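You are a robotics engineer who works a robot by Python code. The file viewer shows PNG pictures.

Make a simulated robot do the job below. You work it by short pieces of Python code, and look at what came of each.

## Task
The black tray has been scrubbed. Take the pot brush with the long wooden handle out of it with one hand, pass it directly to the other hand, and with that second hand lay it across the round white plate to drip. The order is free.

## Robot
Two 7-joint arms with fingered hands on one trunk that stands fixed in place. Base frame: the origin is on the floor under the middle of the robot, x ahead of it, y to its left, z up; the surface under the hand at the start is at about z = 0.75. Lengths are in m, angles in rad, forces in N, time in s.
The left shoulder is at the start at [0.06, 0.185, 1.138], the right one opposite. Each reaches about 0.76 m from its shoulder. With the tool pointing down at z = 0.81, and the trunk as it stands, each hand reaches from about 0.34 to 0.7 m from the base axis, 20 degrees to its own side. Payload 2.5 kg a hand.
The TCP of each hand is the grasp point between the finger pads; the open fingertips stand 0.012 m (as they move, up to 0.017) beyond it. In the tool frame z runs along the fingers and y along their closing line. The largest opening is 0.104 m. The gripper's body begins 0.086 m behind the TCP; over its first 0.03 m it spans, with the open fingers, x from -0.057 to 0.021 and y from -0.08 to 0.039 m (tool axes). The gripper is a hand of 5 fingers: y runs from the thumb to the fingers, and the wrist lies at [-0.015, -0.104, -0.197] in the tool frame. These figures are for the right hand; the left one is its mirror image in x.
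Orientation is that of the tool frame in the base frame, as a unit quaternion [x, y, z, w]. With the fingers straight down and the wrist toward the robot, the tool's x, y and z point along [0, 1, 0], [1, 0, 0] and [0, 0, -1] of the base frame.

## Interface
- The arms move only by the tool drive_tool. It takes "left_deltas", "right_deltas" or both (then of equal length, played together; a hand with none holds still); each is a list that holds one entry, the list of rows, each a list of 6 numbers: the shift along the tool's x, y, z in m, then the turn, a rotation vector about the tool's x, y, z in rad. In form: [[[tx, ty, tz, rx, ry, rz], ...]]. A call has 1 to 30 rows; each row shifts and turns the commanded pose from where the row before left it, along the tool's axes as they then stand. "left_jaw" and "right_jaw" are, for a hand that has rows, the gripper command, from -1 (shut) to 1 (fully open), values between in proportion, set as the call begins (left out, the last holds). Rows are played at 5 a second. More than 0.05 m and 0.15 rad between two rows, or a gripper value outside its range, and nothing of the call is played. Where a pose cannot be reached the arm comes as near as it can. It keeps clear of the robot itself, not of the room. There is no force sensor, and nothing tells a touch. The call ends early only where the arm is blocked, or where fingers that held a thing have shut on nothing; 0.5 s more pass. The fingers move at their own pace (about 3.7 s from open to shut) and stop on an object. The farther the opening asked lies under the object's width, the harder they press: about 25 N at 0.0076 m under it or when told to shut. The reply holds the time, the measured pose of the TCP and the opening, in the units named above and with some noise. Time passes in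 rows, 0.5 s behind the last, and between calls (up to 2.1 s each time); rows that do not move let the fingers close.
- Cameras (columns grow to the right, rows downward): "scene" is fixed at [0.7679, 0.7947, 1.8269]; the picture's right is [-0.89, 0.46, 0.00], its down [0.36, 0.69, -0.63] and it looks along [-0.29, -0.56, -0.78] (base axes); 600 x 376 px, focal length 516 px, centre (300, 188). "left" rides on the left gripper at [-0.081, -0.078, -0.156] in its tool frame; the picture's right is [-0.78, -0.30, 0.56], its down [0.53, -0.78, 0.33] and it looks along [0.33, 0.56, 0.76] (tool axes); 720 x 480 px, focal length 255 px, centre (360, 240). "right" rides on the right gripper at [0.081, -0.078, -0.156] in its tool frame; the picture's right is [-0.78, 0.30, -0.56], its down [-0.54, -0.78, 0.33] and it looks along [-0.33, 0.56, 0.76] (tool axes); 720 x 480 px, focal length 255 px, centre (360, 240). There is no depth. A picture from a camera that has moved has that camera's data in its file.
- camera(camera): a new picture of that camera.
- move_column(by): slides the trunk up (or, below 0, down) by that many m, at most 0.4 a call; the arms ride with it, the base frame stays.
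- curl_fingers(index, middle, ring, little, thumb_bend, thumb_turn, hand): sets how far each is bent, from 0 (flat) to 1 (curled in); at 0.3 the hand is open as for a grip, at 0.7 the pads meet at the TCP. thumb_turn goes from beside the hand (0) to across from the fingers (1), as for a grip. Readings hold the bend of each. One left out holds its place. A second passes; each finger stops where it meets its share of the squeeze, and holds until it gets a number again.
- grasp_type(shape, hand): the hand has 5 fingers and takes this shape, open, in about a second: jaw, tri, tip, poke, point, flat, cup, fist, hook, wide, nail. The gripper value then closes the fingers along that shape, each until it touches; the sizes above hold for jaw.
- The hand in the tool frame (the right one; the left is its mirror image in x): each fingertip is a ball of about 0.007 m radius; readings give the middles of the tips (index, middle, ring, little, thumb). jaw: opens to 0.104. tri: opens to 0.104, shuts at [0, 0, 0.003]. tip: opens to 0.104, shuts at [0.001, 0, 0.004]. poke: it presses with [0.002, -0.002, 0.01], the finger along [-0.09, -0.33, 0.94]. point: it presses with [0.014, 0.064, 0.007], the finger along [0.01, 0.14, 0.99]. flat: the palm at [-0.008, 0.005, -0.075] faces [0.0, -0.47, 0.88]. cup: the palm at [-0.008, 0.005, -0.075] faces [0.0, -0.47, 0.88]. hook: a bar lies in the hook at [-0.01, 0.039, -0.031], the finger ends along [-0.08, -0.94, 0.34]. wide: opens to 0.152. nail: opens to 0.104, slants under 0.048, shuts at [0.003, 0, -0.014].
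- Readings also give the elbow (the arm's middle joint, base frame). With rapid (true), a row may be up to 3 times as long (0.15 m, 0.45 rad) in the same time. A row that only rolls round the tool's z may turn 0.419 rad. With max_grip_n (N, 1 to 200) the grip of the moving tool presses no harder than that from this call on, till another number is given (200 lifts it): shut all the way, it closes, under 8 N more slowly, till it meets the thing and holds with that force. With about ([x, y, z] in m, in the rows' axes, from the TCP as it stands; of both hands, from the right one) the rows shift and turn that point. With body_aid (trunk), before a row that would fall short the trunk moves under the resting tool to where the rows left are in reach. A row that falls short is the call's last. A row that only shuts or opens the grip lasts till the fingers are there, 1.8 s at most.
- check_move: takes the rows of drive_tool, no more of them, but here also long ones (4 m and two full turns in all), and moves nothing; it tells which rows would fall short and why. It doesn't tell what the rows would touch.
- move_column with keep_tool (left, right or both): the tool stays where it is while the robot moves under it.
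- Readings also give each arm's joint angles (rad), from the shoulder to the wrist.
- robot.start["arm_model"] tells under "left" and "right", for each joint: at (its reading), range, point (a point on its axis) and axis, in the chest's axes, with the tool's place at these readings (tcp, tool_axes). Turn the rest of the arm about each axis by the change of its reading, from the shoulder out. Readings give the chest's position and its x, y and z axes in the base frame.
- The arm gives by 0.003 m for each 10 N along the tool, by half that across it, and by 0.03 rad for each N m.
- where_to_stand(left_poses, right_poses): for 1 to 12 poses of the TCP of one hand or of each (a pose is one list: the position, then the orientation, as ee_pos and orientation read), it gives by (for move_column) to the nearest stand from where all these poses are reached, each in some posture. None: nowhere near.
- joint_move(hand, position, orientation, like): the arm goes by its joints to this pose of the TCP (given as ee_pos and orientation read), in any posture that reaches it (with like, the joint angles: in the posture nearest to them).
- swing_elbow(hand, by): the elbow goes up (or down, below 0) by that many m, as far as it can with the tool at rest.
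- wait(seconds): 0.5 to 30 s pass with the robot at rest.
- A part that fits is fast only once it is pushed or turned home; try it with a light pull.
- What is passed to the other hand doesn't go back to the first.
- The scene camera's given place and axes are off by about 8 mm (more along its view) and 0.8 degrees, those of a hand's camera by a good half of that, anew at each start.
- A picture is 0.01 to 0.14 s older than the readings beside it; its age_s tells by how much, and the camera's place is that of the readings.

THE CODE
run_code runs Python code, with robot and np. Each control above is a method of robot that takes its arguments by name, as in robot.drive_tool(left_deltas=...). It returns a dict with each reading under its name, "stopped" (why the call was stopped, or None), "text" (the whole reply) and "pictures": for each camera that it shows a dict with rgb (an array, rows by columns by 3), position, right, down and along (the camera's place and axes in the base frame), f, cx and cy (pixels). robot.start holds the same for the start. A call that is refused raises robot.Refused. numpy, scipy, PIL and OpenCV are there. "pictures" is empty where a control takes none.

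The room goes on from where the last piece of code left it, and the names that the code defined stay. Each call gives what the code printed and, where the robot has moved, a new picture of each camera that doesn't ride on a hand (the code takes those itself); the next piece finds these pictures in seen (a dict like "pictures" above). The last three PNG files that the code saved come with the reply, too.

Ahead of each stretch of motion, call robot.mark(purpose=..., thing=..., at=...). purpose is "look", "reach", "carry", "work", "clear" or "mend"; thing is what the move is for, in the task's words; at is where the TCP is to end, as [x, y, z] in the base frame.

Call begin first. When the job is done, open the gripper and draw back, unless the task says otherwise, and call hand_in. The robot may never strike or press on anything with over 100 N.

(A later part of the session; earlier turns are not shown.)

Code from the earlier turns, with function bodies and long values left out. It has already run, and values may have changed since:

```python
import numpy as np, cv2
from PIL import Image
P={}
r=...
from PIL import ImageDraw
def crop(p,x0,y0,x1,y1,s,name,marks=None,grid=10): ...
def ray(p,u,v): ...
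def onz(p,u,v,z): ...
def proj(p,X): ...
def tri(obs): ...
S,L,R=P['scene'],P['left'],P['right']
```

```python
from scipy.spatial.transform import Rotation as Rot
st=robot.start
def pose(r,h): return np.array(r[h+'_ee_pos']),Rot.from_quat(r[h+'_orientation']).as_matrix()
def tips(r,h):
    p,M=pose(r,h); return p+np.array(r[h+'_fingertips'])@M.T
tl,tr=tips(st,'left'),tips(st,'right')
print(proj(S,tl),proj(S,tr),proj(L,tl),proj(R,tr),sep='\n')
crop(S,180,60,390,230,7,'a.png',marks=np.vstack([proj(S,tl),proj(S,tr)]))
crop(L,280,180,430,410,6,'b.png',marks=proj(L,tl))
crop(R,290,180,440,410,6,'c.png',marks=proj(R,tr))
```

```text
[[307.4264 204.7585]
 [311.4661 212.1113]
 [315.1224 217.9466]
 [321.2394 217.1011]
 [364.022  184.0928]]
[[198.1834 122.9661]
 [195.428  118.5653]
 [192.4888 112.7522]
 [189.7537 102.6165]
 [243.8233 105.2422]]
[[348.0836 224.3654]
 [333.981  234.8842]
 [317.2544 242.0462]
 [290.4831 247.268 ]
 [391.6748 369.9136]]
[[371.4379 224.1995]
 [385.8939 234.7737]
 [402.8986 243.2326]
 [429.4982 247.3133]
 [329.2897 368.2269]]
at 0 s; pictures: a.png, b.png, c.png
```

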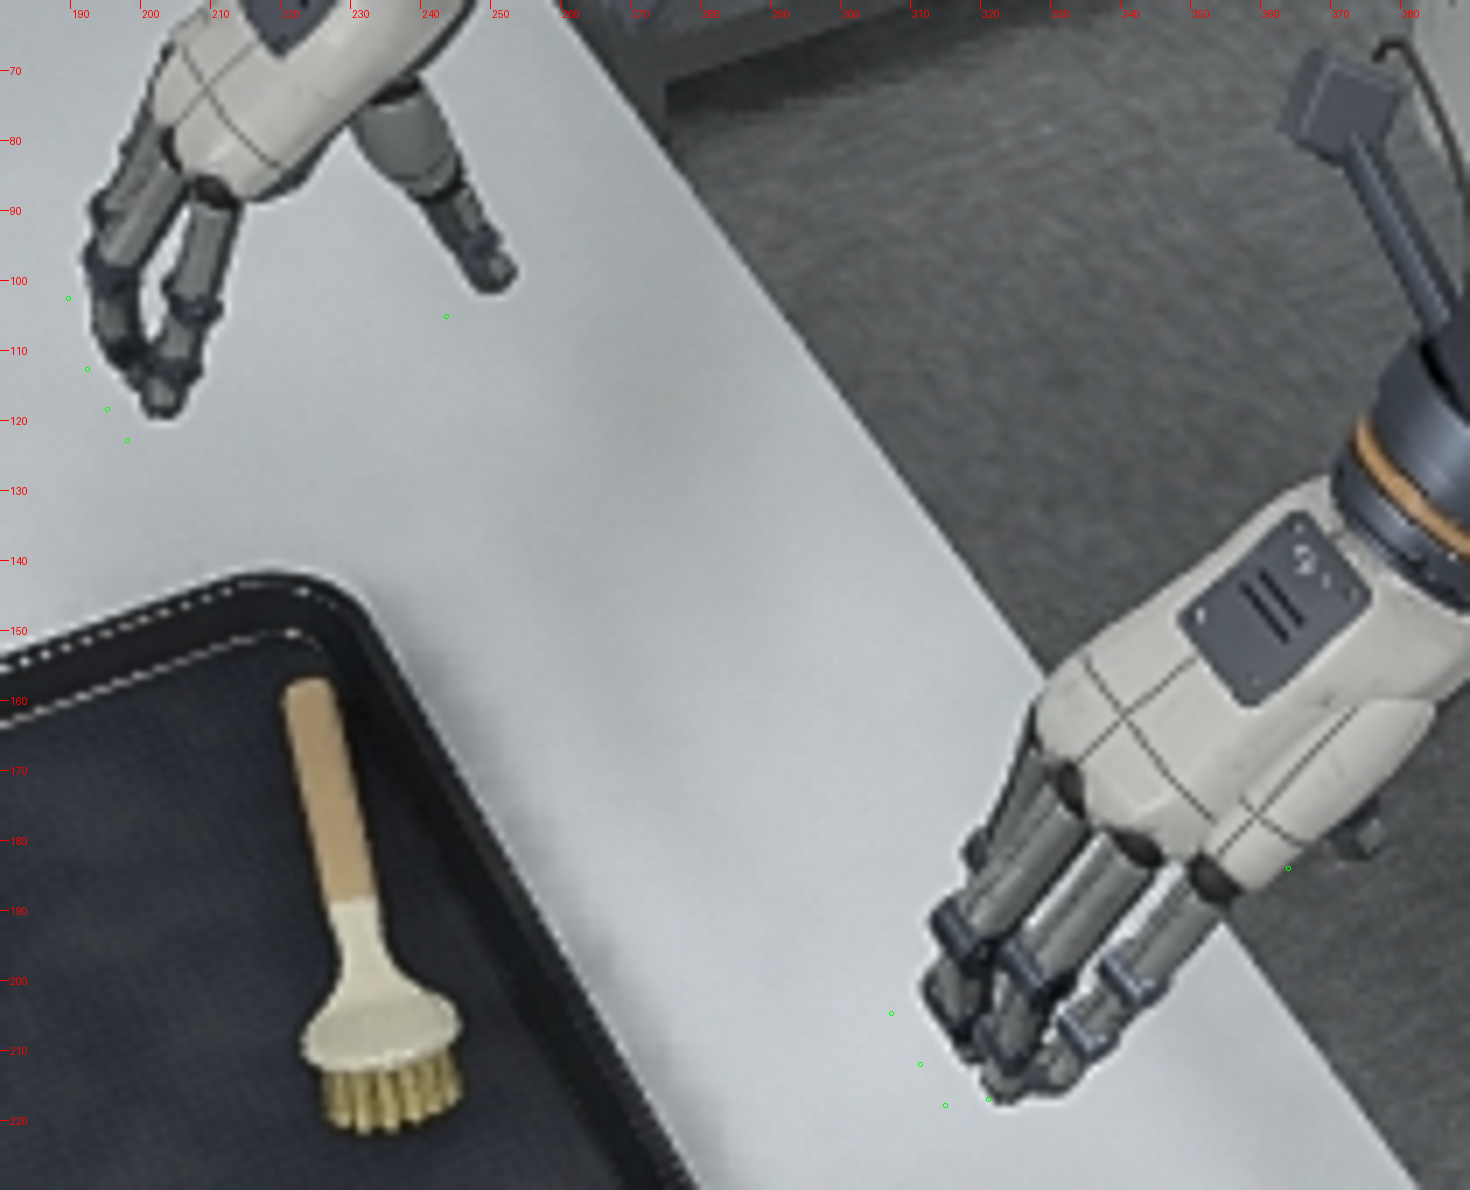

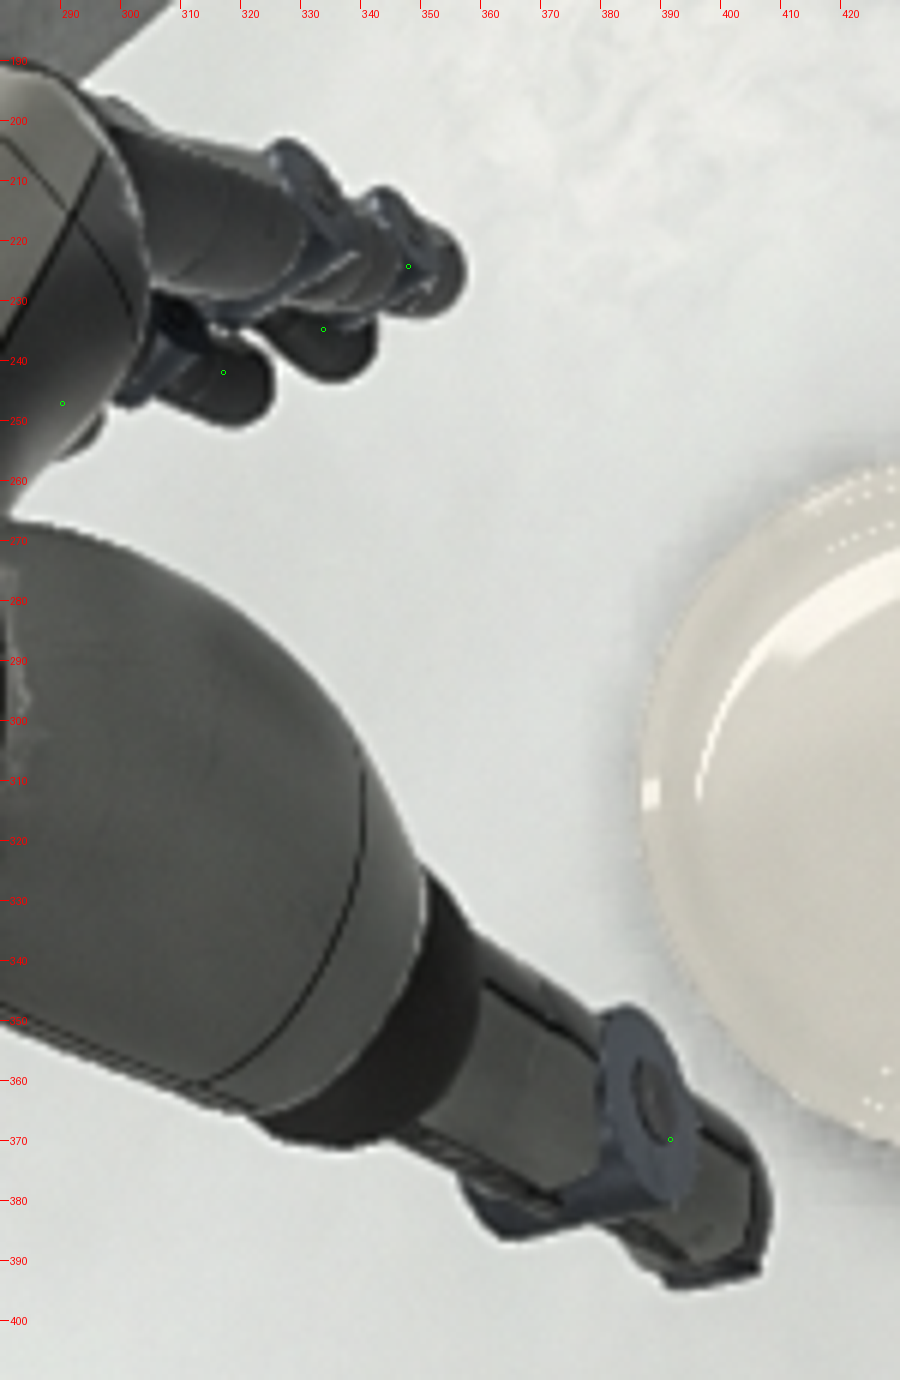

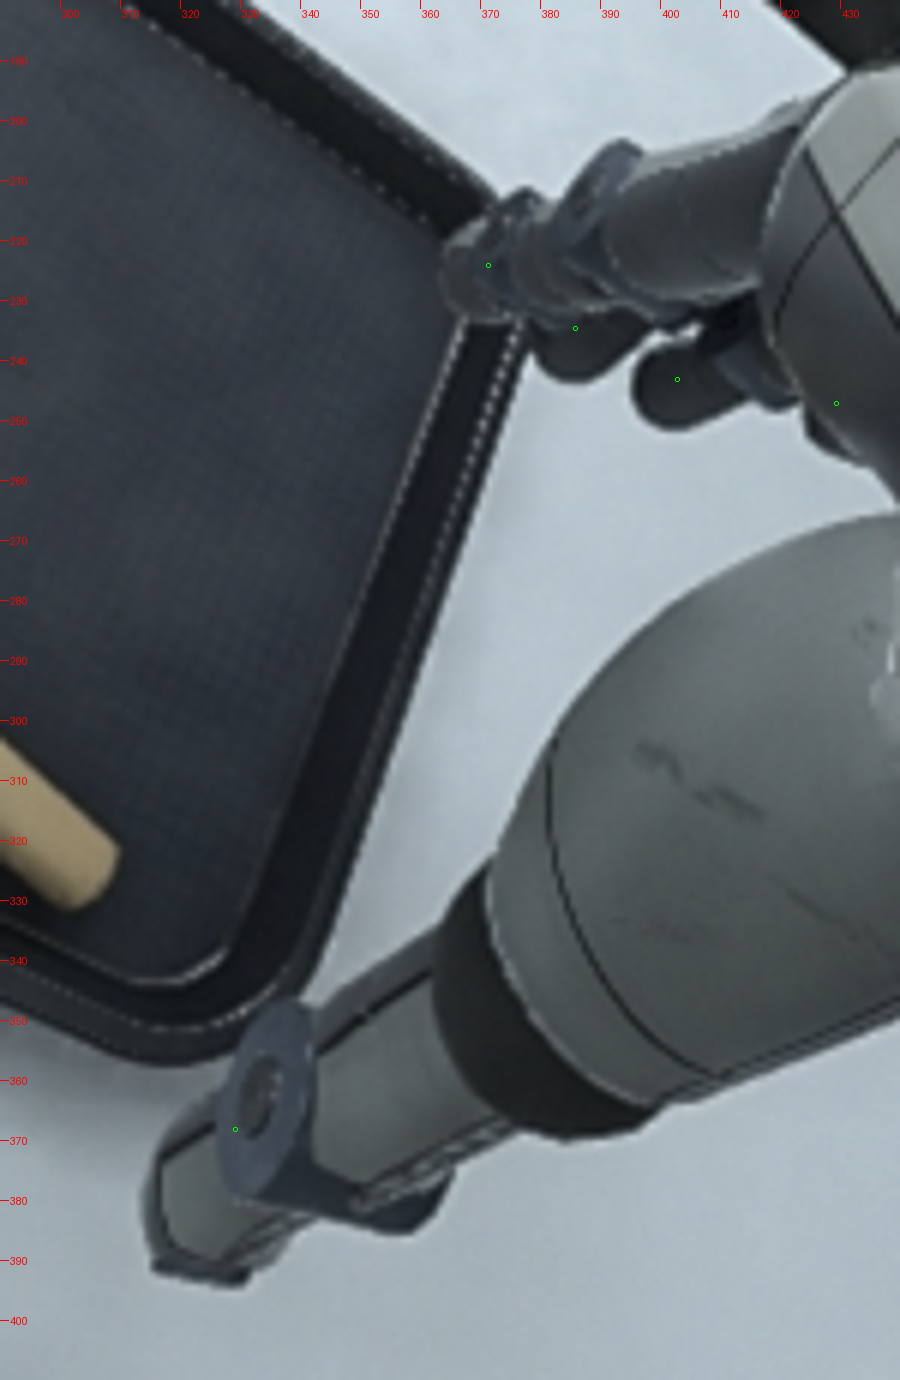

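```python
from scipy import ndimage as ndi
from scipy.optimize import least_squares
def gray(p): return p['rgb'].astype(float).mean(2)
def refine(img,pts,nrm,w=3.0,sign=0):
    out=[]
    ts=np.arange(-w,w+.01,0.1)
    for q,n in zip(pts,nrm):
        xy=q[None]+ts[:,None]*n[None]
        v=ndi.map_coordinates(img,[xy[:,1]-.5,xy[:,0]-.5],order=3,mode='nearest')
        g=np.gradient(ndi.gaussian_filter1d(v,4))
        g=np.abs(g) if sign==0 else g*sign
        out.append(xy[np.argmax(g)])
    return np.array(out)
def edge_line(p,a,b,n=15,w=3):
    a,b=np.array(a,float),np.array(b,float); d=(b-a)/np.linalg.norm(b-a)
    pts=a+np.linspace(0,1,n)[:,None]*(b-a)
    return refine(gray(p),pts,np.tile([-d[1],d[0]],(n,1)),w)
def tray_contour(p,seed,excl):
    g=gray(p); m=(ndi.gaussian_filter(g,0.7)<85)
    for (x0,y0,x1,y1) in excl: m[y0:y1,x0:x1]=0
    lab,_=ndi.label(m); m=ndi.binary_fill_holes(lab==lab[seed[1],seed[0]])
    c=max(cv2.findContours(m.astype(np.uint8),cv2.RETR_EXTERNAL,cv2.CHAIN_APPROX_NONE)[0],key=len)[:,0,:].astype(float)+.5
    cs=ndi.gaussian_filter1d(c,3,axis=0,mode='wrap'); t=np.roll(cs,-1,0)-np.roll(cs,1,0); t/=np.linalg.norm(t,axis=1)[:,None]
    n=np.c_[-t[:,1],t[:,0]]
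    ok=(cs[:,0]<g.shape[1]-10)
    for (x0,y0,x1,y1) in excl: ok&=~((cs[:,0]>x0-6)&(cs[:,0]<x1+6)&(cs[:,1]>y0-6)&(cs[:,1]<y1+6))
    idx=np.where(ok)[0][::8]
    return refine(g,cs[idx],n[idx],2.5)
TC={'scene':tray_contour(S,(190,220),[]),'left':tray_contour(L,(520,120),[(535,95,720,122),(535,120,690,135),(535,130,660,150),(535,140,625,170),(535,160,595,188)]),'right':tray_contour(R,(200,170),[(368,205,460,260),(325,343,400,400)])}
def ell(p,c,a,b,chan=None):
    th=np.linspace(0,2*np.pi,40,endpoint=False); n=np.c_[np.cos(th),np.sin(th)]
    rgb=p['rgb'].astype(float); img=rgb[...,0]-rgb[...,2]
    return refine(ndi.gaussian_filter(img,0.6),np.array(c)+n*[a,b],n,4,-1)
PC={'scene':ell(S,(329.6,294),44.6,41),'left':ell(L,(443,315),56.2,58.8)}
TE={'scene':{'near':np.vstack([edge_line(S,(265,65),(322,146)),edge_line(S,(362,201),(486,373))]),'far':edge_line(S,(10,95),(77,373))},
    'left':{'near':edge_line(L,(400,476),(715,396)),'far':edge_line(L,(305,185),(512,5))},
    'right':{'far':edge_line(R,(215,4),(425,187))}}
for c,nm in zip(P,['a.png','b.png','c.png']):
    mk=np.vstack([TC[c]]+([PC[c]] if c in PC else [])+list(TE[c].values()))
    h,w=P[c]['rgb'].shape[:2]
    crop(P[c],0,0,w,h,2,nm,marks=mk,grid=50)
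```

```text
at 0 s; pictures: a.png, b.png, c.png
```

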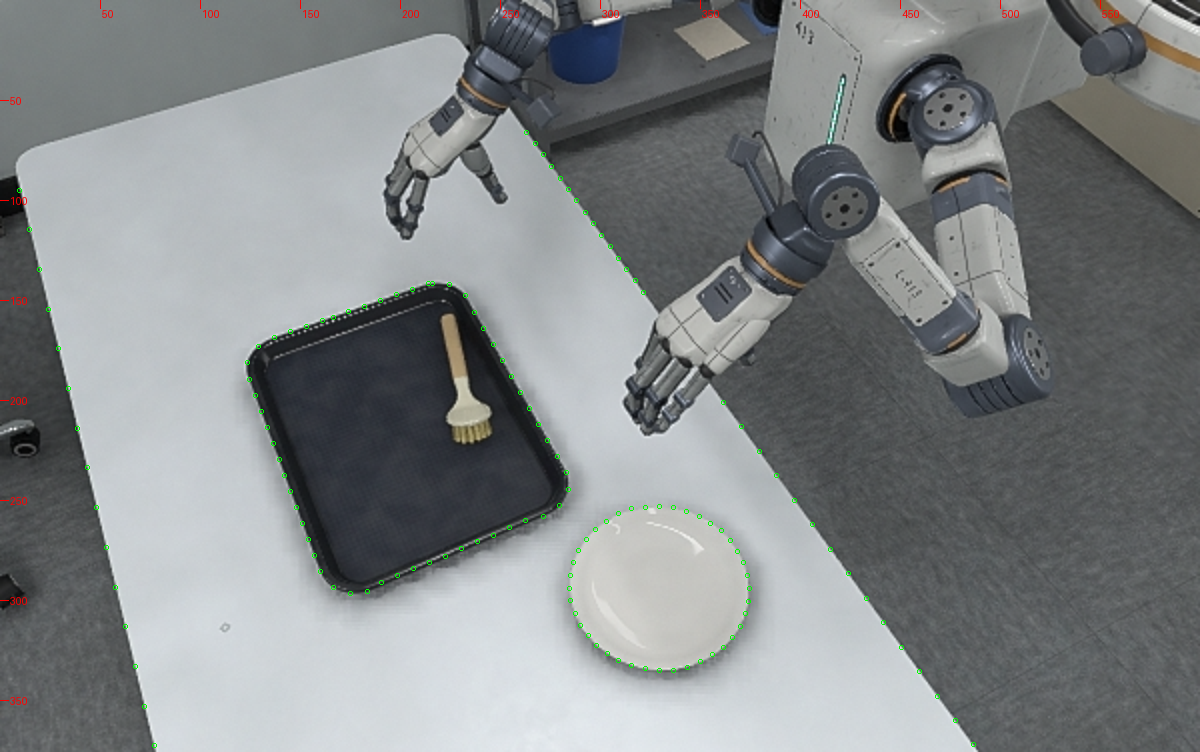

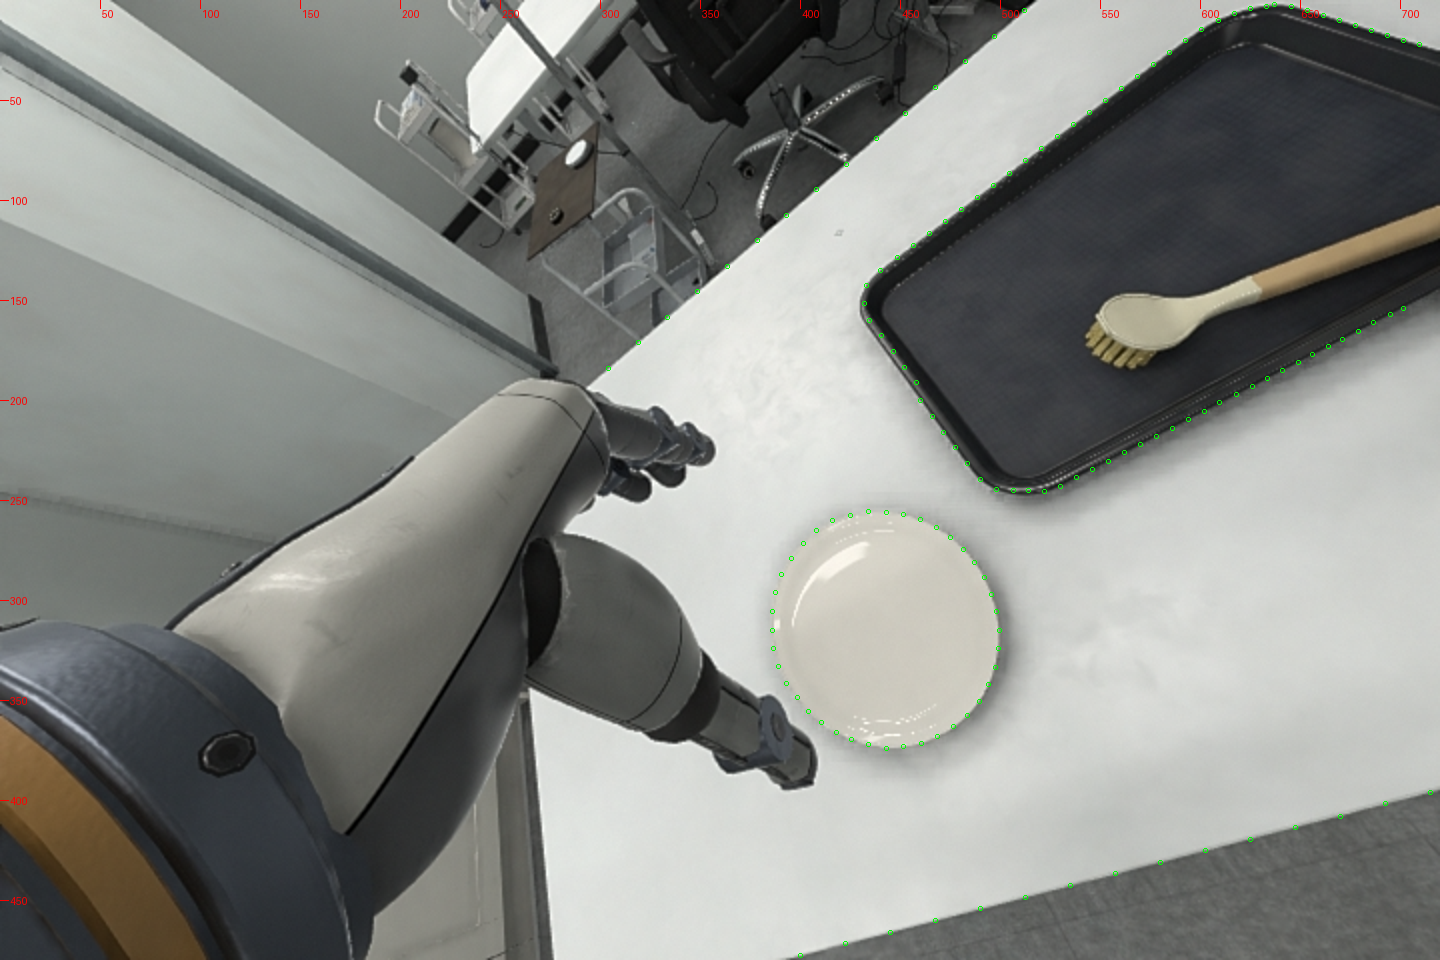

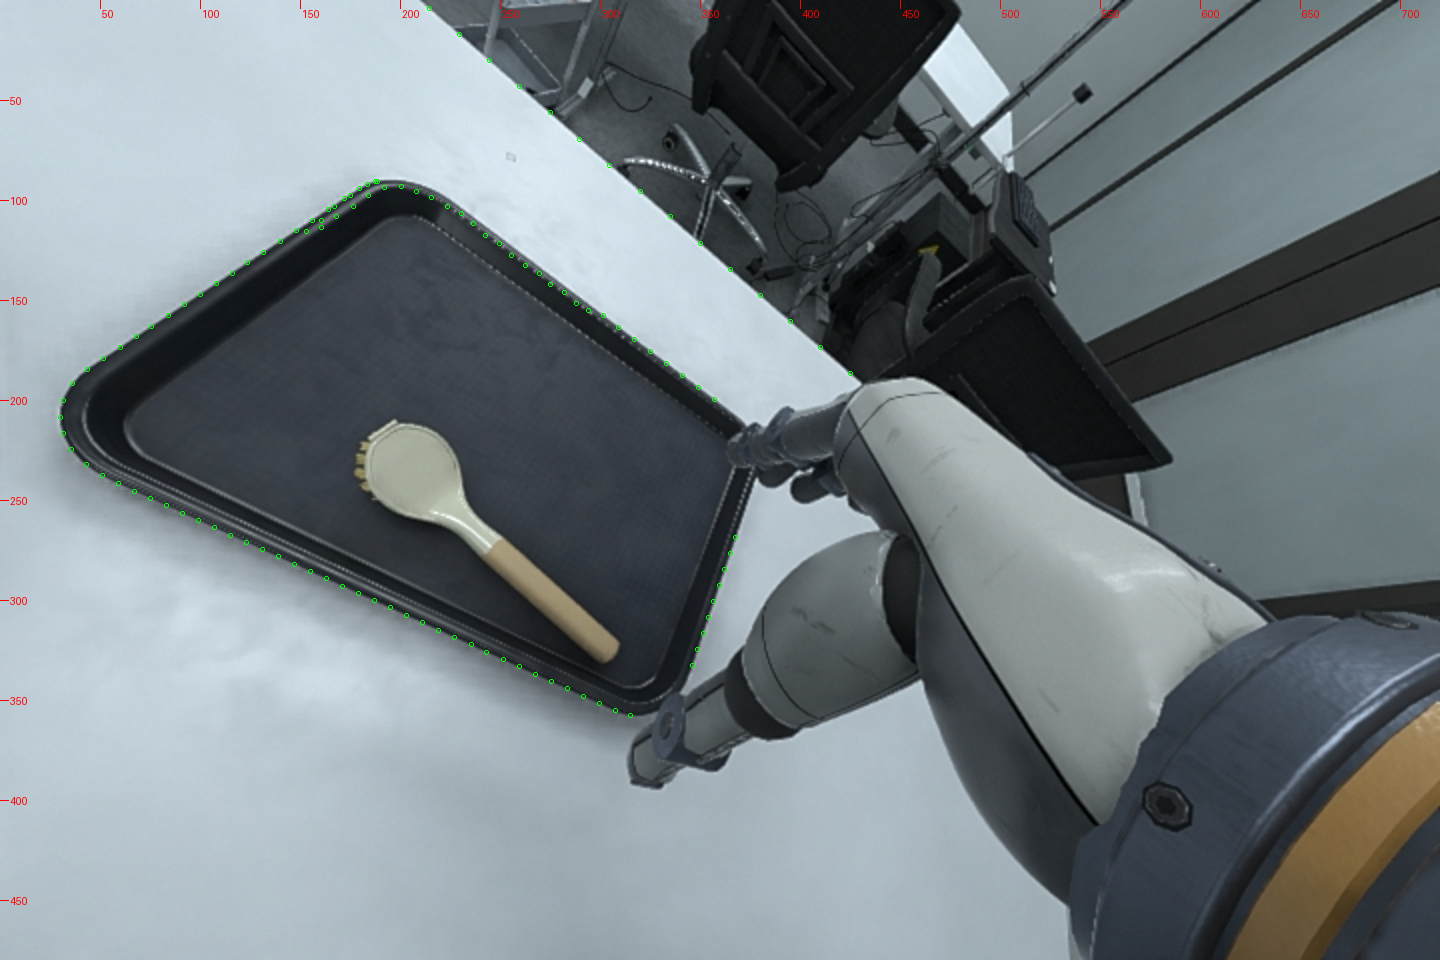

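```python
def tray_contour(p,seed,excl,excl2=[]):
    g=gray(p); m=(ndi.gaussian_filter(g,0.5)<80)
    for (x0,y0,x1,y1) in excl: m[y0:y1,x0:x1]=0
    m=ndi.binary_closing(m,iterations=2)
    lab,_=ndi.label(m); m=(lab==lab[seed[1],seed[0]])
    hull=cv2.convexHull(np.argwhere(m)[:,::-1].astype(np.int32))
    mm=np.zeros(g.shape,np.uint8); cv2.fillConvexPoly(mm,hull,1)
    c=max(cv2.findContours(mm,cv2.RETR_EXTERNAL,cv2.CHAIN_APPROX_NONE)[0],key=len)[:,0,:].astype(float)+.5
    cs=ndi.gaussian_filter1d(c,3,axis=0,mode='wrap'); t=np.roll(cs,-1,0)-np.roll(cs,1,0); t/=np.linalg.norm(t,axis=1)[:,None]
    n=np.c_[-t[:,1],t[:,0]]
    if np.mean(np.sum(n*(cs-cs.mean(0)),1))<0: n=-n
    ok=(cs[:,0]<g.shape[1]-10)
    for (x0,y0,x1,y1) in excl: ok&=~((cs[:,0]>x0-10)&(cs[:,0]<x1+10)&(cs[:,1]>y0-10)&(cs[:,1]<y1+10))
    idx=np.where(ok)[0][::8]
    return refine(g,cs[idx]+.5*n[idx],n[idx],1.5,1)
TC={'scene':tray_contour(S,(190,220),[]),'left':tray_contour(L,(520,120),[]),'right':tray_contour(R,(200,170),[(368,200,460,260),(325,343,400,400)])}
def corr(p,x):
    q=dict(p); M=np.c_[p['right'],p['down'],p['along']]
    U,_,Vt=np.linalg.svd(M); M=U@Vt
    q['position']=np.array(p['position'])+M@x[:3]; M=M@Rot.from_rotvec(x[3:6]).as_matrix()
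    q['right'],q['down'],q['along']=M.T; return q
def bp(p,uv,z):
    uv=np.atleast_2d(uv)
    d=p['along'][None]+p['right'][None]*((uv[:,0]-p['cx'])/p['f'])[:,None]+p['down'][None]*((uv[:,1]-p['cy'])/p['f'])[:,None]
    return p['position']+d*((z-p['position'][2])/d[:,2])[:,None]
def pixres(p,uv,z,fn):
    f0=fn(bp(p,uv,z)); fx=fn(bp(p,uv+[.2,0],z)); fy=fn(bp(p,uv+[0,.2],z))
    return f0/(np.hypot(fx-f0,fy-f0)/.2+1e-9)
def rrect(X,t):
    cx,cy,yaw,a,b,r=t; c,s=np.cos(yaw),np.sin(yaw)
    u=(X[:,0]-cx)*c+(X[:,1]-cy)*s; v=-(X[:,0]-cx)*s+(X[:,1]-cy)*c
    q=np.c_[np.abs(u)-a+r,np.abs(v)-b+r]
    return np.linalg.norm(np.maximum(q,0),axis=1)+np.minimum(q.max(1),0)-r
pts_obs=[{'scene':(230.3,188.5),'left':(627.8,141.3),'right':(247.5,272)},{'scene':(235.5,211),'left':(551,162),'right':(191.2,214.5)},{'scene':(112.5,313.7),'left':(419.5,116.5),'right':(255.3,78.5)}]
def res(x,zprior=True):
    C={c:corr(P[c],x[6*i:6*i+6]) for i,c in enumerate(P)}
    zt,xn,xf,ya=x[18:22]; tray=x[22:28]; zr=x[28]; pl=x[29:33]; pts=x[33:].reshape(-1,3)
    r=[x[0:3]/[.006,.006,.012],x[3:6]/.01,x[6:9]/.003,x[9:12]/.006,x[12:15]/.003,x[15:18]/.006,[(zt-.75)/(.004 if zprior else 1)],[(pts[2,2]-zt)/.0005]]
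    for c in C:
        r.append(pixres(C[c],TC[c],zr,lambda X:rrect(X,tray))/1.2)
        if c in PC: r.append(pixres(C[c],PC[c],pl[3],lambda X:np.hypot(X[:,0]-pl[0],X[:,1]-pl[1])-pl[2])/.8)
        for k,uv in TE[c].items(): r.append(pixres(C[c],uv,zt,lambda X:X[:,0]+ya*X[:,1]-(xn if k=='near' else xf))/1.0)
    for X,o,sg in zip(pts,pts_obs,[1,1,.4]):
        for c,uv in o.items(): r.append((proj(C[c],X)-uv)/sg)
    r.append((proj(C['scene'],tr[0])-[203,116.8])/1); r.append((proj(C['scene'],tr[4])-[250,98.5])/1.5)
    r.append((proj(C['scene'],tl[2])-[323.8,214])/1); r.append((proj(C['scene'],tl[3])-[330.5,213])/1); r.append((proj(C['scene'],tl[4])-[373.5,179])/1.5)
    for i,uv in [(0,(350,225)),(1,(335,235.7)),(2,(318.5,243.6))]: r.append((proj(C['left'],tl[i])-uv)/1.2)
    for i,uv in [(0,(371,225.5)),(1,(386,236)),(2,(402.7,244.2))]: r.append((proj(C['right'],tr[i])-uv)/1.2)
    return np.concatenate([np.ravel(a) for a in r])
x0=np.r_[np.zeros(18),.75,.25,1.0,0,.65,0,-.1,.16,.2,.03,.78,.46,.33,.1,.77,.555,-.026,.795,.576,.064,.82,.9,.15,.75]
for zp in (False,True):
    sol=least_squares(res,x0,args=(zp,),loss='soft_l1',x_scale=.01); x=sol.x
    sd=np.sqrt(np.diag(np.linalg.inv(sol.jac.T@sol.jac)))
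    print(sol.cost,len(sol.fun)); print(x[:18].reshape(3,6)); print('table',x[18:22],sd[18]); print('tray',x[22:29],sd[22:29]); print('plate',x[29:33],sd[29:33]); print(x[33:].reshape(-1,3),sd[33:36]); print(sol.fun[-40:].round(1))
CAL={c:x[6*i:6*i+6].copy() for i,c in enumerate(P)}
```

```text
53.26130759050966 446
[[-0.0099 -0.0009  0.0172 -0.0099 -0.0049 -0.0031]
 [-0.0019 -0.0036  0.007  -0.0113 -0.0009 -0.0028]
 [ 0.0007 -0.0016  0.0039 -0.0031 -0.0014  0.0011]]
table [0.752  0.2729 1.0193 0.0027] 0.0032317244579819935
tray [ 0.6535 -0.0057 -0.004   0.1532  0.2043  0.0485  0.7697] [0.0018 0.0013 0.0038 0.0009 0.0011 0.0011 0.0027]
plate [0.4759 0.3365 0.0993 0.7713] [0.0014 0.001  0.0006 0.0025]
[[ 0.5641 -0.0273  0.7805]
 [ 0.5843  0.0658  0.8102]
 [ 0.9212  0.1586  0.7519]] [0.0019 0.0018 0.004 ]
[ 0.   0.3  0.7  0.4  0.1 -1.   0.3  0.4  0.9  0.5  0.2 -0.9  0.2  0.3
  0.8 -0.8 -0.3 -0.4  0.8  0.2  0.   0.4 -0.3  0.  -0.6  0.2 -0.2  0.4
  0.2  0.2  0.5  0.2 -0.1 -0.3  0.1 -0.5 -0.1 -0.3  0.4 -0. ]
53.33361185918207 446
[[-0.0098 -0.0011  0.0164 -0.0101 -0.0051 -0.0034]
 [-0.002  -0.0038  0.007  -0.0119 -0.0008 -0.0028]
 [ 0.0007 -0.0016  0.0041 -0.0034 -0.0013  0.0008]]
table [0.7512 0.2727 1.02   0.0031] 0.002598183385881779
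tray [ 0.6538 -0.0059 -0.0038  0.1533  0.2045  0.0485  0.7691] [0.0017 0.0012 0.0038 0.0008 0.001  0.0011 0.0023]
plate [0.4759 0.3366 0.0994 0.7708] [0.0014 0.001  0.0006 0.0022]
[[ 0.5642 -0.0275  0.78  ]
 [ 0.5844  0.0656  0.8097]
 [ 0.9217  0.1585  0.7511]] [0.0018 0.0018 0.0038]
[ 0.   0.3  0.7  0.4  0.1 -1.   0.3  0.4  0.9  0.5  0.2 -0.9  0.2  0.3
  0.9 -0.8 -0.3 -0.4  0.9  0.2  0.1  0.4 -0.3 -0.  -0.6  0.1 -0.3  0.4
  0.2  0.2  0.5  0.2 -0.1 -0.3  0.1 -0.5 -0.1 -0.4  0.4 -0. ]
at 0 s; pictures: none, as the robot has not moved
```

```python
C={c:corr(P[c],CAL[c]) for c in P}
Sc,Lc,Rc=C['scene'],C['left'],C['right']
print('end',tri([(Sc,223.8,157),(Rc,306.8,327.5)]))
# visual hull
def bmask(p,box,s=4):
    rgb=cv2.resize(p['rgb'],None,fx=s,fy=s,interpolation=cv2.INTER_CUBIC).astype(float)
    m=((rgb[...,0]-rgb[...,2]>8)&(rgb[...,0]>55))|(rgb.mean(2)>105)
    mm=np.zeros_like(m); x0,y0,x1,y1=[v*s for v in box]; mm[y0:y1,x0:x1]=m[y0:y1,x0:x1]
    return mm
def comp(m,seed,s=4):
    lab,_=ndi.label(m); return ndi.binary_fill_holes(ndi.binary_closing(lab==lab[seed[1]*s,seed[0]*s],iterations=3))
M={'scene':comp(bmask(S,(215,153,250,225)),(232,205)),'left':comp(bmask(L,(535,95,720,190)),(570,160)),'right':comp(bmask(R,(170,205,315,335)),(205,235))}
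e=np.array([0.5385,-0.1445,0]); h=np.array([0.5844,0.0656,0]); ub=(h-e)/np.linalg.norm(h-e); vb=np.array([ub[1],-ub[0],0])
ss=np.arange(-.02,.24,.001); vv=np.arange(-.04,.0401,.001); zz=np.arange(.745,.83,.001)
G=np.stack(np.meshgrid(ss,vv,zz,indexing='ij'),-1); X=e+G[...,0:1]*ub+G[...,1:2]*vb+G[...,2:3]*np.array([0,0,1.])
occ=np.ones(G.shape[:3],bool)
for c in C:
    uv=(proj(C[c],X)*4).astype(int); H,W=M[c].shape
    ins=(uv[...,0]<W-16)
    occ&=np.where(ins,M[c][uv[...,1].clip(0,H-1),uv[...,0].clip(0,W-1)],True)
for i in range(0,len(ss),10):
    o=occ[i]
    if o.any():
        a=np.argwhere(o); print(round(ss[i],3),'v',vv[a[:,0].min()].round(3),vv[a[:,0].max()].round(3),'z',zz[a[:,1].min()].round(3),zz[a[:,1].max()].round(3),'c',vv[a[:,0]].mean().round(4),zz[a[:,1]].mean().round(4))
sym=occ&occ[:,::-1]
img=np.vstack([occ.any(1).T[::-1],sym.any(1).T[::-1],occ.any(2).T]).astype(np.uint8)*255
Image.fromarray(img).resize((img.shape[1]*4,img.shape[0]*4),0).save('a.png')
print(ub,np.degrees(np.arctan2(ub[0],ub[1])))
```

```text
end (array([ 0.5356, -0.1453,  0.7684]), [array([0.4, 0.2]), array([ 0.8, -0.4])])
0.0 v -0.01 0.01 z 0.745 0.772 c -0.0004 0.7577
0.01 v -0.011 0.01 z 0.745 0.783 c -0.0011 0.7626
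0.02 v -0.012 0.01 z 0.745 0.794 c -0.0016 0.7663
0.03 v -0.011 0.01 z 0.745 0.804 c -0.0015 0.7709
0.04 v -0.011 0.01 z 0.745 0.813 c -0.0016 0.7729
0.05 v -0.011 0.01 z 0.745 0.818 c -0.0011 0.7712
0.06 v -0.011 0.01 z 0.745 0.807 c -0.001 0.7712
0.07 v -0.011 0.01 z 0.745 0.806 c -0.0009 0.7717
0.08 v -0.011 0.01 z 0.745 0.807 c -0.0007 0.7724
0.09 v -0.011 0.01 z 0.745 0.808 c -0.0005 0.7726
0.1 v -0.011 0.01 z 0.745 0.809 c -0.0004 0.7735
0.11 v -0.01 0.01 z 0.745 0.81 c -0.0007 0.7751
0.12 v -0.01 0.009 z 0.745 0.81 c -0.001 0.7764
0.13 v -0.009 0.012 z 0.745 0.81 c -0.0005 0.7761
0.14 v -0.009 0.017 z 0.745 0.811 c 0.0016 0.7726
0.15 v -0.01 0.018 z 0.745 0.809 c 0.0024 0.7702
0.16 v -0.014 0.022 z 0.745 0.808 c 0.0026 0.7701
0.17 v -0.021 0.027 z 0.745 0.814 c 0.003 0.773
0.18 v -0.026 0.028 z 0.745 0.822 c 0.0026 0.7787
0.19 v -0.026 0.028 z 0.745 0.829 c 0.0011 0.783
0.2 v -0.026 0.025 z 0.745 0.829 c -0.0003 0.7874
0.21 v -0.023 0.025 z 0.759 0.828 c -0.0016 0.7919
0.22 v -0.01 0.016 z 0.773 0.795 c 0.0025 0.7845
[0.2134 0.977  0.    ] 12.323633807045761
at 0 s; pictures: a.png
```

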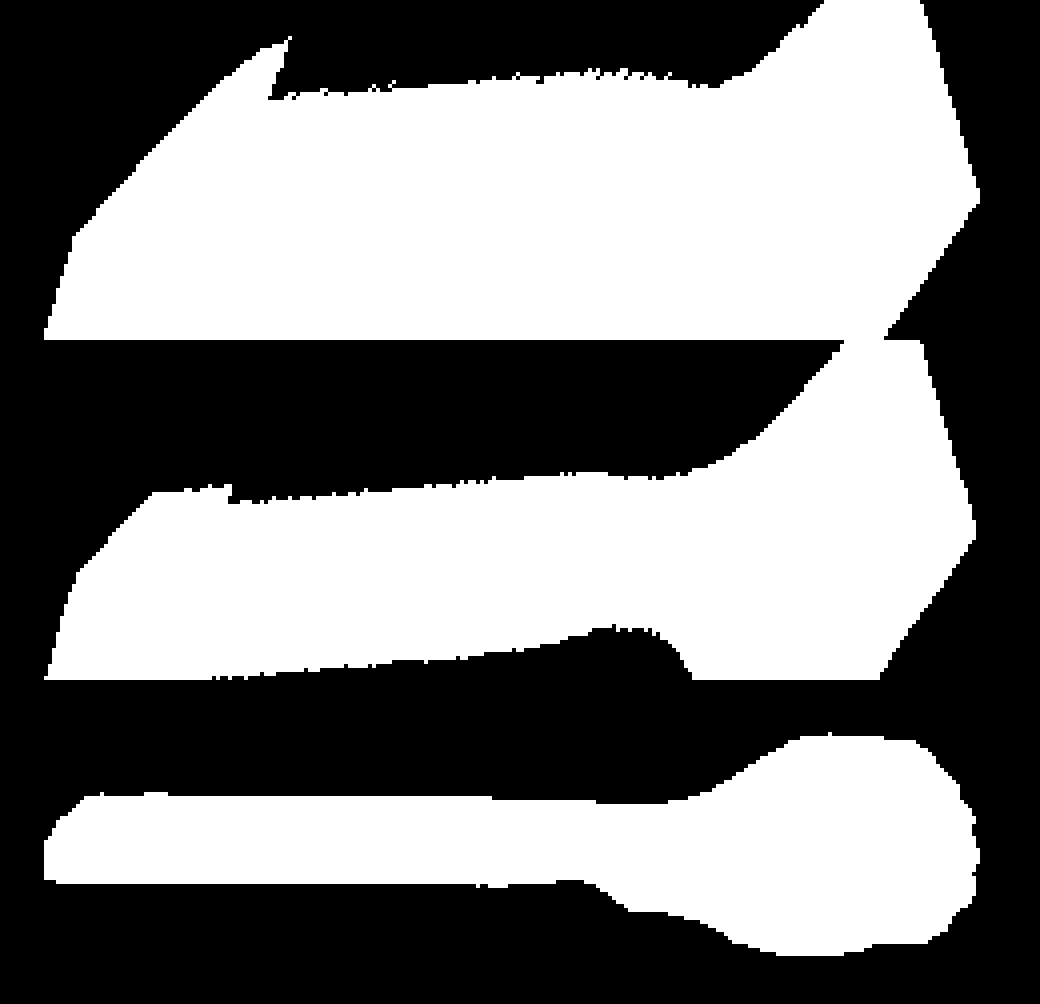

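```python
from scipy.spatial.transform import Slerp
R0=np.array([[0,1,0],[1,0,0],[0,0,-1.]]).T
CMD={h:(np.array(st[h+'_ee_pos']),R0.copy()) for h in ('left','right')}
def rv(v): return Rot.from_rotvec(np.array(v,float)).as_matrix()
d2r=np.pi/180
def ori(yaw,tilt,roll):
    # yaw about z; roll about the brush axis (+: wrist forward); tilt about closing line (+: wrist to the right)
    return rv([0,0,yaw*d2r])@rv([0,roll*d2r,0])@rv([tilt*d2r,0,0])@R0
def rows_from(p0,M0,poses):
    rows=[]
    for p,Mx in poses:
        rows.append([float(v) for v in np.r_[M0.T@(p-p0),Rot.from_matrix(M0.T@Mx).as_rotvec()]]); p0,M0=p,Mx
    return rows
def chk(l=None,r=None):
    kw={}
    if l: kw['left_deltas']=[rows_from(*CMD['left'],l)]
    if r: kw['right_deltas']=[rows_from(*CMD['right'],r)]
    try: return robot.check_move(**kw)['text']
    except robot.Refused as ex: return 'REFUSED '+str(ex)
pr=np.array([.50,.02,.92])
for sep,tr_,tl_,rr,rl in [(.07,0,0,0,0),(.07,10,-20,0,0),(.07,10,-20,0,-25),(.07,10,-15,5,-25),(.07,12,-40,0,0),(.07,10,-25,0,-20),(.07,10,-10,0,-35)]:
    print(sep,tr_,tl_,rr,rl,chk([(pr+[0,sep+.1,.03],ori(0,tl_,rl)),(pr+[0,sep,0],ori(0,tl_,rl))],[(pr,ori(0,tr_,rr))]*2))
print(proj(Sc,Lc['position']),proj(Sc,Rc['position']))
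crop(S,340,50,450,170,9,'a.png',marks=[proj(Sc,L['position'])])
crop(S,185,0,295,125,9,'b.png',marks=[proj(Sc,R['position'])])
# tray floor edge, near side
for uv in [(160,270),(220,298),(260,317.5),(300,338)]: print(onz(Rc,*uv,.754))
for uv in [(160,278.5),(220,307),(260,326.3)]: print(onz(Rc,*uv,.771))
print(tri([(Lc,624,21),(Rc,368,222)]))
```

```text
0.07 0 0 0 0 every row is in reach
left fingertips at the last pose, as now bent (base frame): [[0.557, 0.085, 0.917], [0.558, 0.102, 0.916], [0.559, 0.119, 0.92], [0.556, 0.134, 0.939], [0.44, 0.091, 0.918]]
right fingertips at the last pose, as now bent (base frame): [[0.558, 0.027, 0.917], [0.559, 0.01, 0.916], [0.559, -0.007, 0.92], [0.557, -0.022, 0.939], [0.441, 0.02, 0.918]]
0.07 10 -20 0 0 every row is in reach
left fingertips at the last pose, as now bent (base frame): [[0.557, 0.084, 0.919], [0.558, 0.1, 0.913], [0.559, 0.117, 0.91], [0.556, 0.138, 0.923], [0.44, 0.09, 0.918]]
right fingertips at the last pose, as now bent (base frame): [[0.558, 0.027, 0.918], [0.559, 0.01, 0.914], [0.559, -0.007, 0.915], [0.557, -0.025, 0.932], [0.441, 0.021, 0.918]]
0.07 10 -20 0 -25 every row is in reach
left fingertips at the last pose, as now bent (base frame): [[0.552, 0.084, 0.944], [0.555, 0.1, 0.938], [0.557, 0.117, 0.937], [0.549, 0.138, 0.947], [0.446, 0.09, 0.893]]
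right fingertips at the last pose, as now bent (base frame): [[0.558, 0.027, 0.918], [0.559, 0.01, 0.914], [0.559, -0.007, 0.915], [0.557, -0.025, 0.932], [0.441, 0.021, 0.918]]
0.07 10 -15 5 -25 every row is in reach
left fingertips at the last pose, as now bent (base frame): [[0.552, 0.084, 0.943], [0.555, 0.101, 0.939], [0.556, 0.118, 0.939], [0.547, 0.137, 0.951], [0.446, 0.09, 0.893]]
right fingertips at the last pose, as now bent (base frame): [[0.557, 0.027, 0.913], [0.558, 0.01, 0.909], [0.558, -0.007, 0.91], [0.558, -0.025, 0.927], [0.441, 0.021, 0.923]]
0.07 12 -40 0 0 every row is in reach
left fingertips at the last pose, as now bent (base frame): [[0.557, 0.084, 0.922], [0.558, 0.097, 0.91], [0.559, 0.112, 0.902], [0.556, 0.136, 0.907], [0.44, 0.09, 0.918]]
right fingertips at the last pose, as now bent (base frame): [[0.558, 0.027, 0.919], [0.559, 0.011, 0.914], [0.559, -0.007, 0.914], [0.557, -0.026, 0.93], [0.441, 0.021, 0.918]]
0.07 10 -25 0 -20 every row is in reach
left fingertips at the last pose, as now bent (base frame): [[0.553, 0.084, 0.94], [0.557, 0.099, 0.932], [0.559, 0.116, 0.929], [0.553, 0.138, 0.939], [0.444, 0.09, 0.898]]
right fingertips at the last pose, as now bent (base frame): [[0.558, 0.027, 0.918], [0.559, 0.01, 0.914], [0.559, -0.007, 0.915], [0.557, -0.025, 0.932], [0.441, 0.021, 0.918]]
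0.07 10 -10 0 -35 every row is in reach
left fingertips at the last pose, as now bent (base frame): [[0.547, 0.085, 0.952], [0.55, 0.101, 0.949], [0.551, 0.119, 0.95], [0.539, 0.137, 0.962], [0.452, 0.091, 0.885]]
right fingertips at the last pose, as now bent (base frame): [[0.558, 0.027, 0.918], [0.559, 0.01, 0.914], [0.559, -0.007, 0.915], [0.557, -0.025, 0.932], [0.441, 0.021, 0.918]]
[364.5297  87.7287] [267.5311  62.009 ]
[0.5216 0.0607 0.754 ]
[ 0.5222 -0.0175  0.754 ]
[ 0.5217 -0.0778  0.754 ]
[ 0.5199 -0.146   0.754 ]
[0.5099 0.0518 0.771 ]
[ 0.5093 -0.0232  0.771 ]
[ 0.5085 -0.0805  0.771 ]
(array([ 0.7653, -0.1739,  0.7733]), [array([-1.3, -2.3]), array([-1.2,  1.8])])
at 0 s; pictures: scene, a.png, b.png
```

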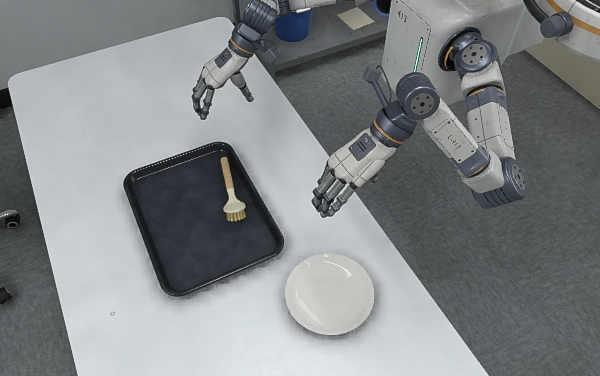

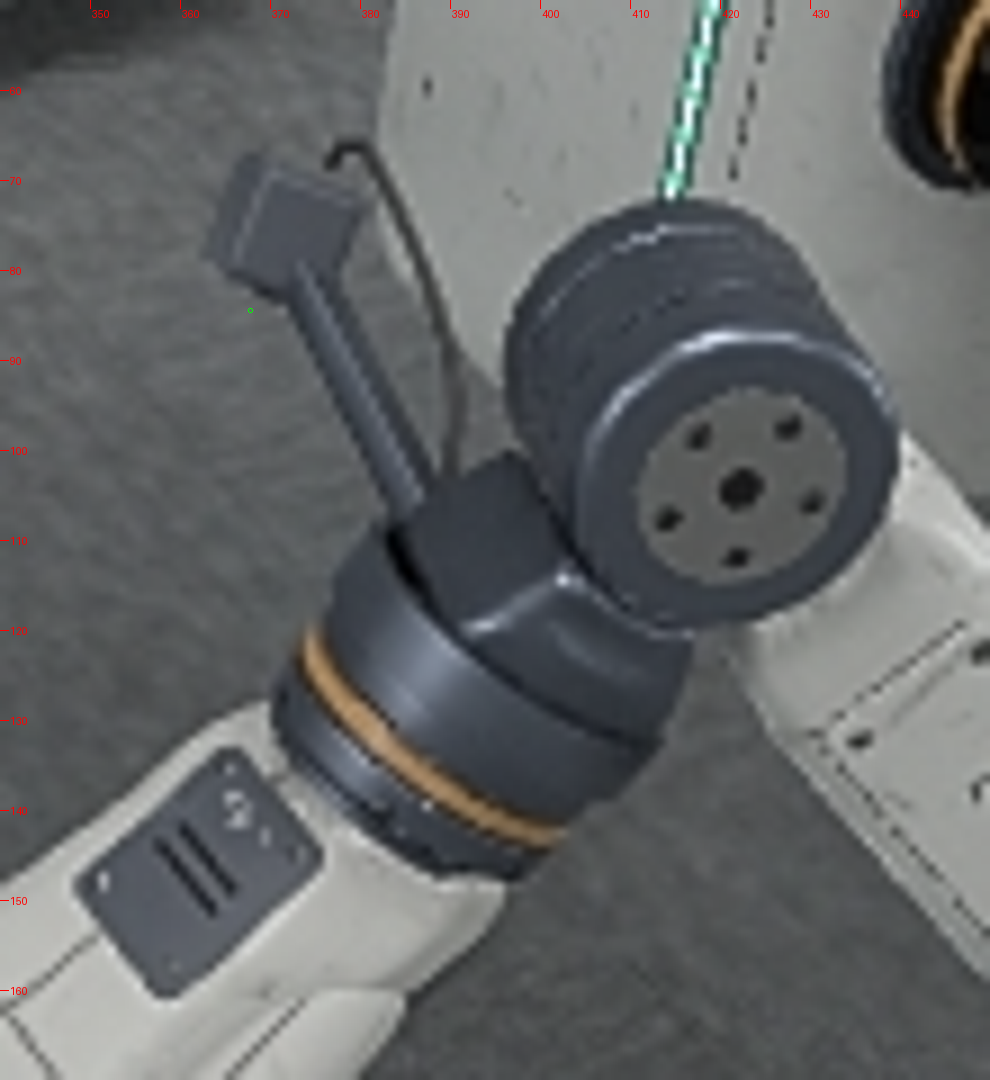

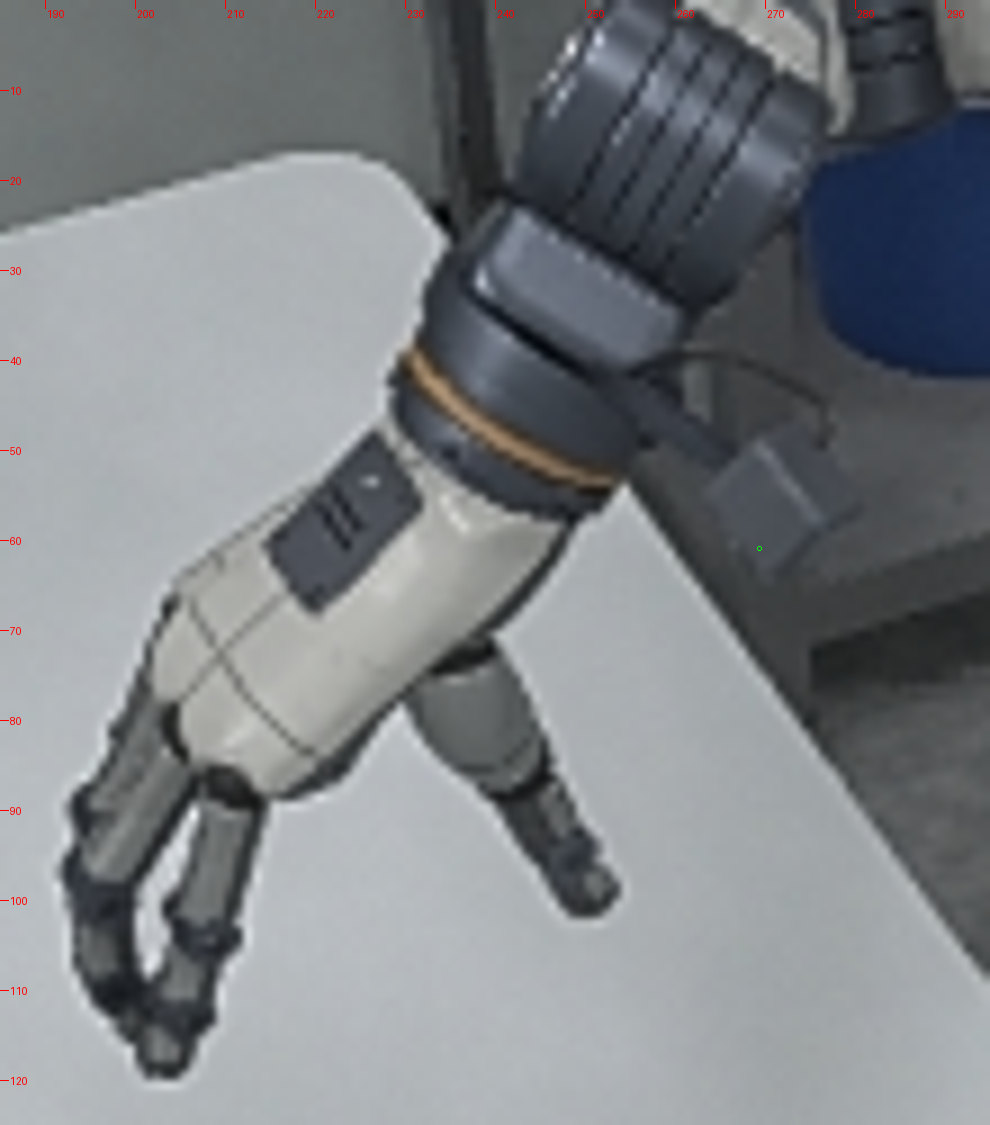

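```python
CAPS=[([.086,-.087,-.168],[.086,-.087,-.168],.02),([.09,-.10,-.188],[.05,-.095,-.18],.003),([.05,-.095,-.18],[.015,-.08,-.16],.003),
([.01,-.07,-.152],[.086,-.087,-.168],.006),([-.015,-.104,-.197],[-.015,-.104,-.197],.045),([-.015,-.075,-.16],[-.015,-.055,-.135],.036),
([-.015,-.04,-.115],[-.015,.015,-.075],.037),([0,-.035,-.09],[0,-.045,-.05],.02),([0,-.045,-.05],[0,-.02,0],.011),([.01,.03,-.07],[.01,.045,-.03],.012),([.01,.045,-.03],[.006,.02,.004],.011)]
def balls(h,p,Mx):
    B=[]
    for a,b,r in CAPS:
        for t in np.linspace(0,1,7):
            q=np.array(a)*(1-t)+np.array(b)*t
            if h=='left': q=q*[-1,1,1]
            B.append(np.r_[p+Mx@q,r])
    return np.array(B)
def clear(pl,Ml,pr,Mr):
    A,B=balls('left',pl,Ml),balls('right',pr,Mr)
    D=np.linalg.norm(A[:,None,:3]-B[None,:,:3],axis=2)-A[:,None,3]-B[None,:,3]
    i,j=np.unravel_index(D.argmin(),D.shape); return D.min(),i//7,j//7
for sep in (.06,.07,.08):
    print('sep',sep,'cols roll 0..40')
    for tt in (20,30,35,40,45,50):
        print(tt,[int(1000*clear(np.array([0,sep,0]),ori(0,-(tt-12),-ro),np.zeros(3),ori(0,12,0))[0]) for ro in range(0,45,5)])
```

```text
sep 0.06 cols roll 0..40
20 [-18, -8, -2, 6, 19, 25, 25, 26, 26]
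30 [-20, -14, -1, 14, 24, 25, 25, 25, 26]
35 [-33, -23, -6, 11, 24, 25, 25, 25, 26]
40 [-24, -18, -3, 12, 24, 25, 25, 25, 26]
45 [-9, -5, 5, 19, 25, 25, 25, 25, 26]
50 [6, 9, 17, 24, 25, 25, 25, 26, 26]
sep 0.07 cols roll 0..40
20 [-17, -7, 6, 14, 25, 35, 35, 35, 36]
30 [-30, -21, -4, 12, 29, 35, 35, 35, 35]
35 [-30, -22, -5, 11, 29, 35, 35, 35, 35]
40 [-15, -11, 1, 16, 32, 35, 35, 35, 36]
45 [0, 3, 12, 25, 34, 35, 35, 35, 36]
50 [16, 18, 26, 34, 35, 35, 35, 35, 36]
sep 0.08 cols roll 0..40
20 [-14, -3, 8, 22, 33, 45, 45, 45, 46]
30 [-35, -23, -6, 11, 29, 45, 45, 45, 45]
35 [-21, -16, -2, 14, 30, 44, 45, 45, 45]
40 [-5, -2, 7, 21, 36, 44, 45, 45, 45]
45 [10, 12, 20, 31, 44, 45, 45, 45, 45]
50 [26, 28, 34, 44, 44, 45, 45, 45, 46]
at 0 s; pictures: none, as the robot has not moved
```

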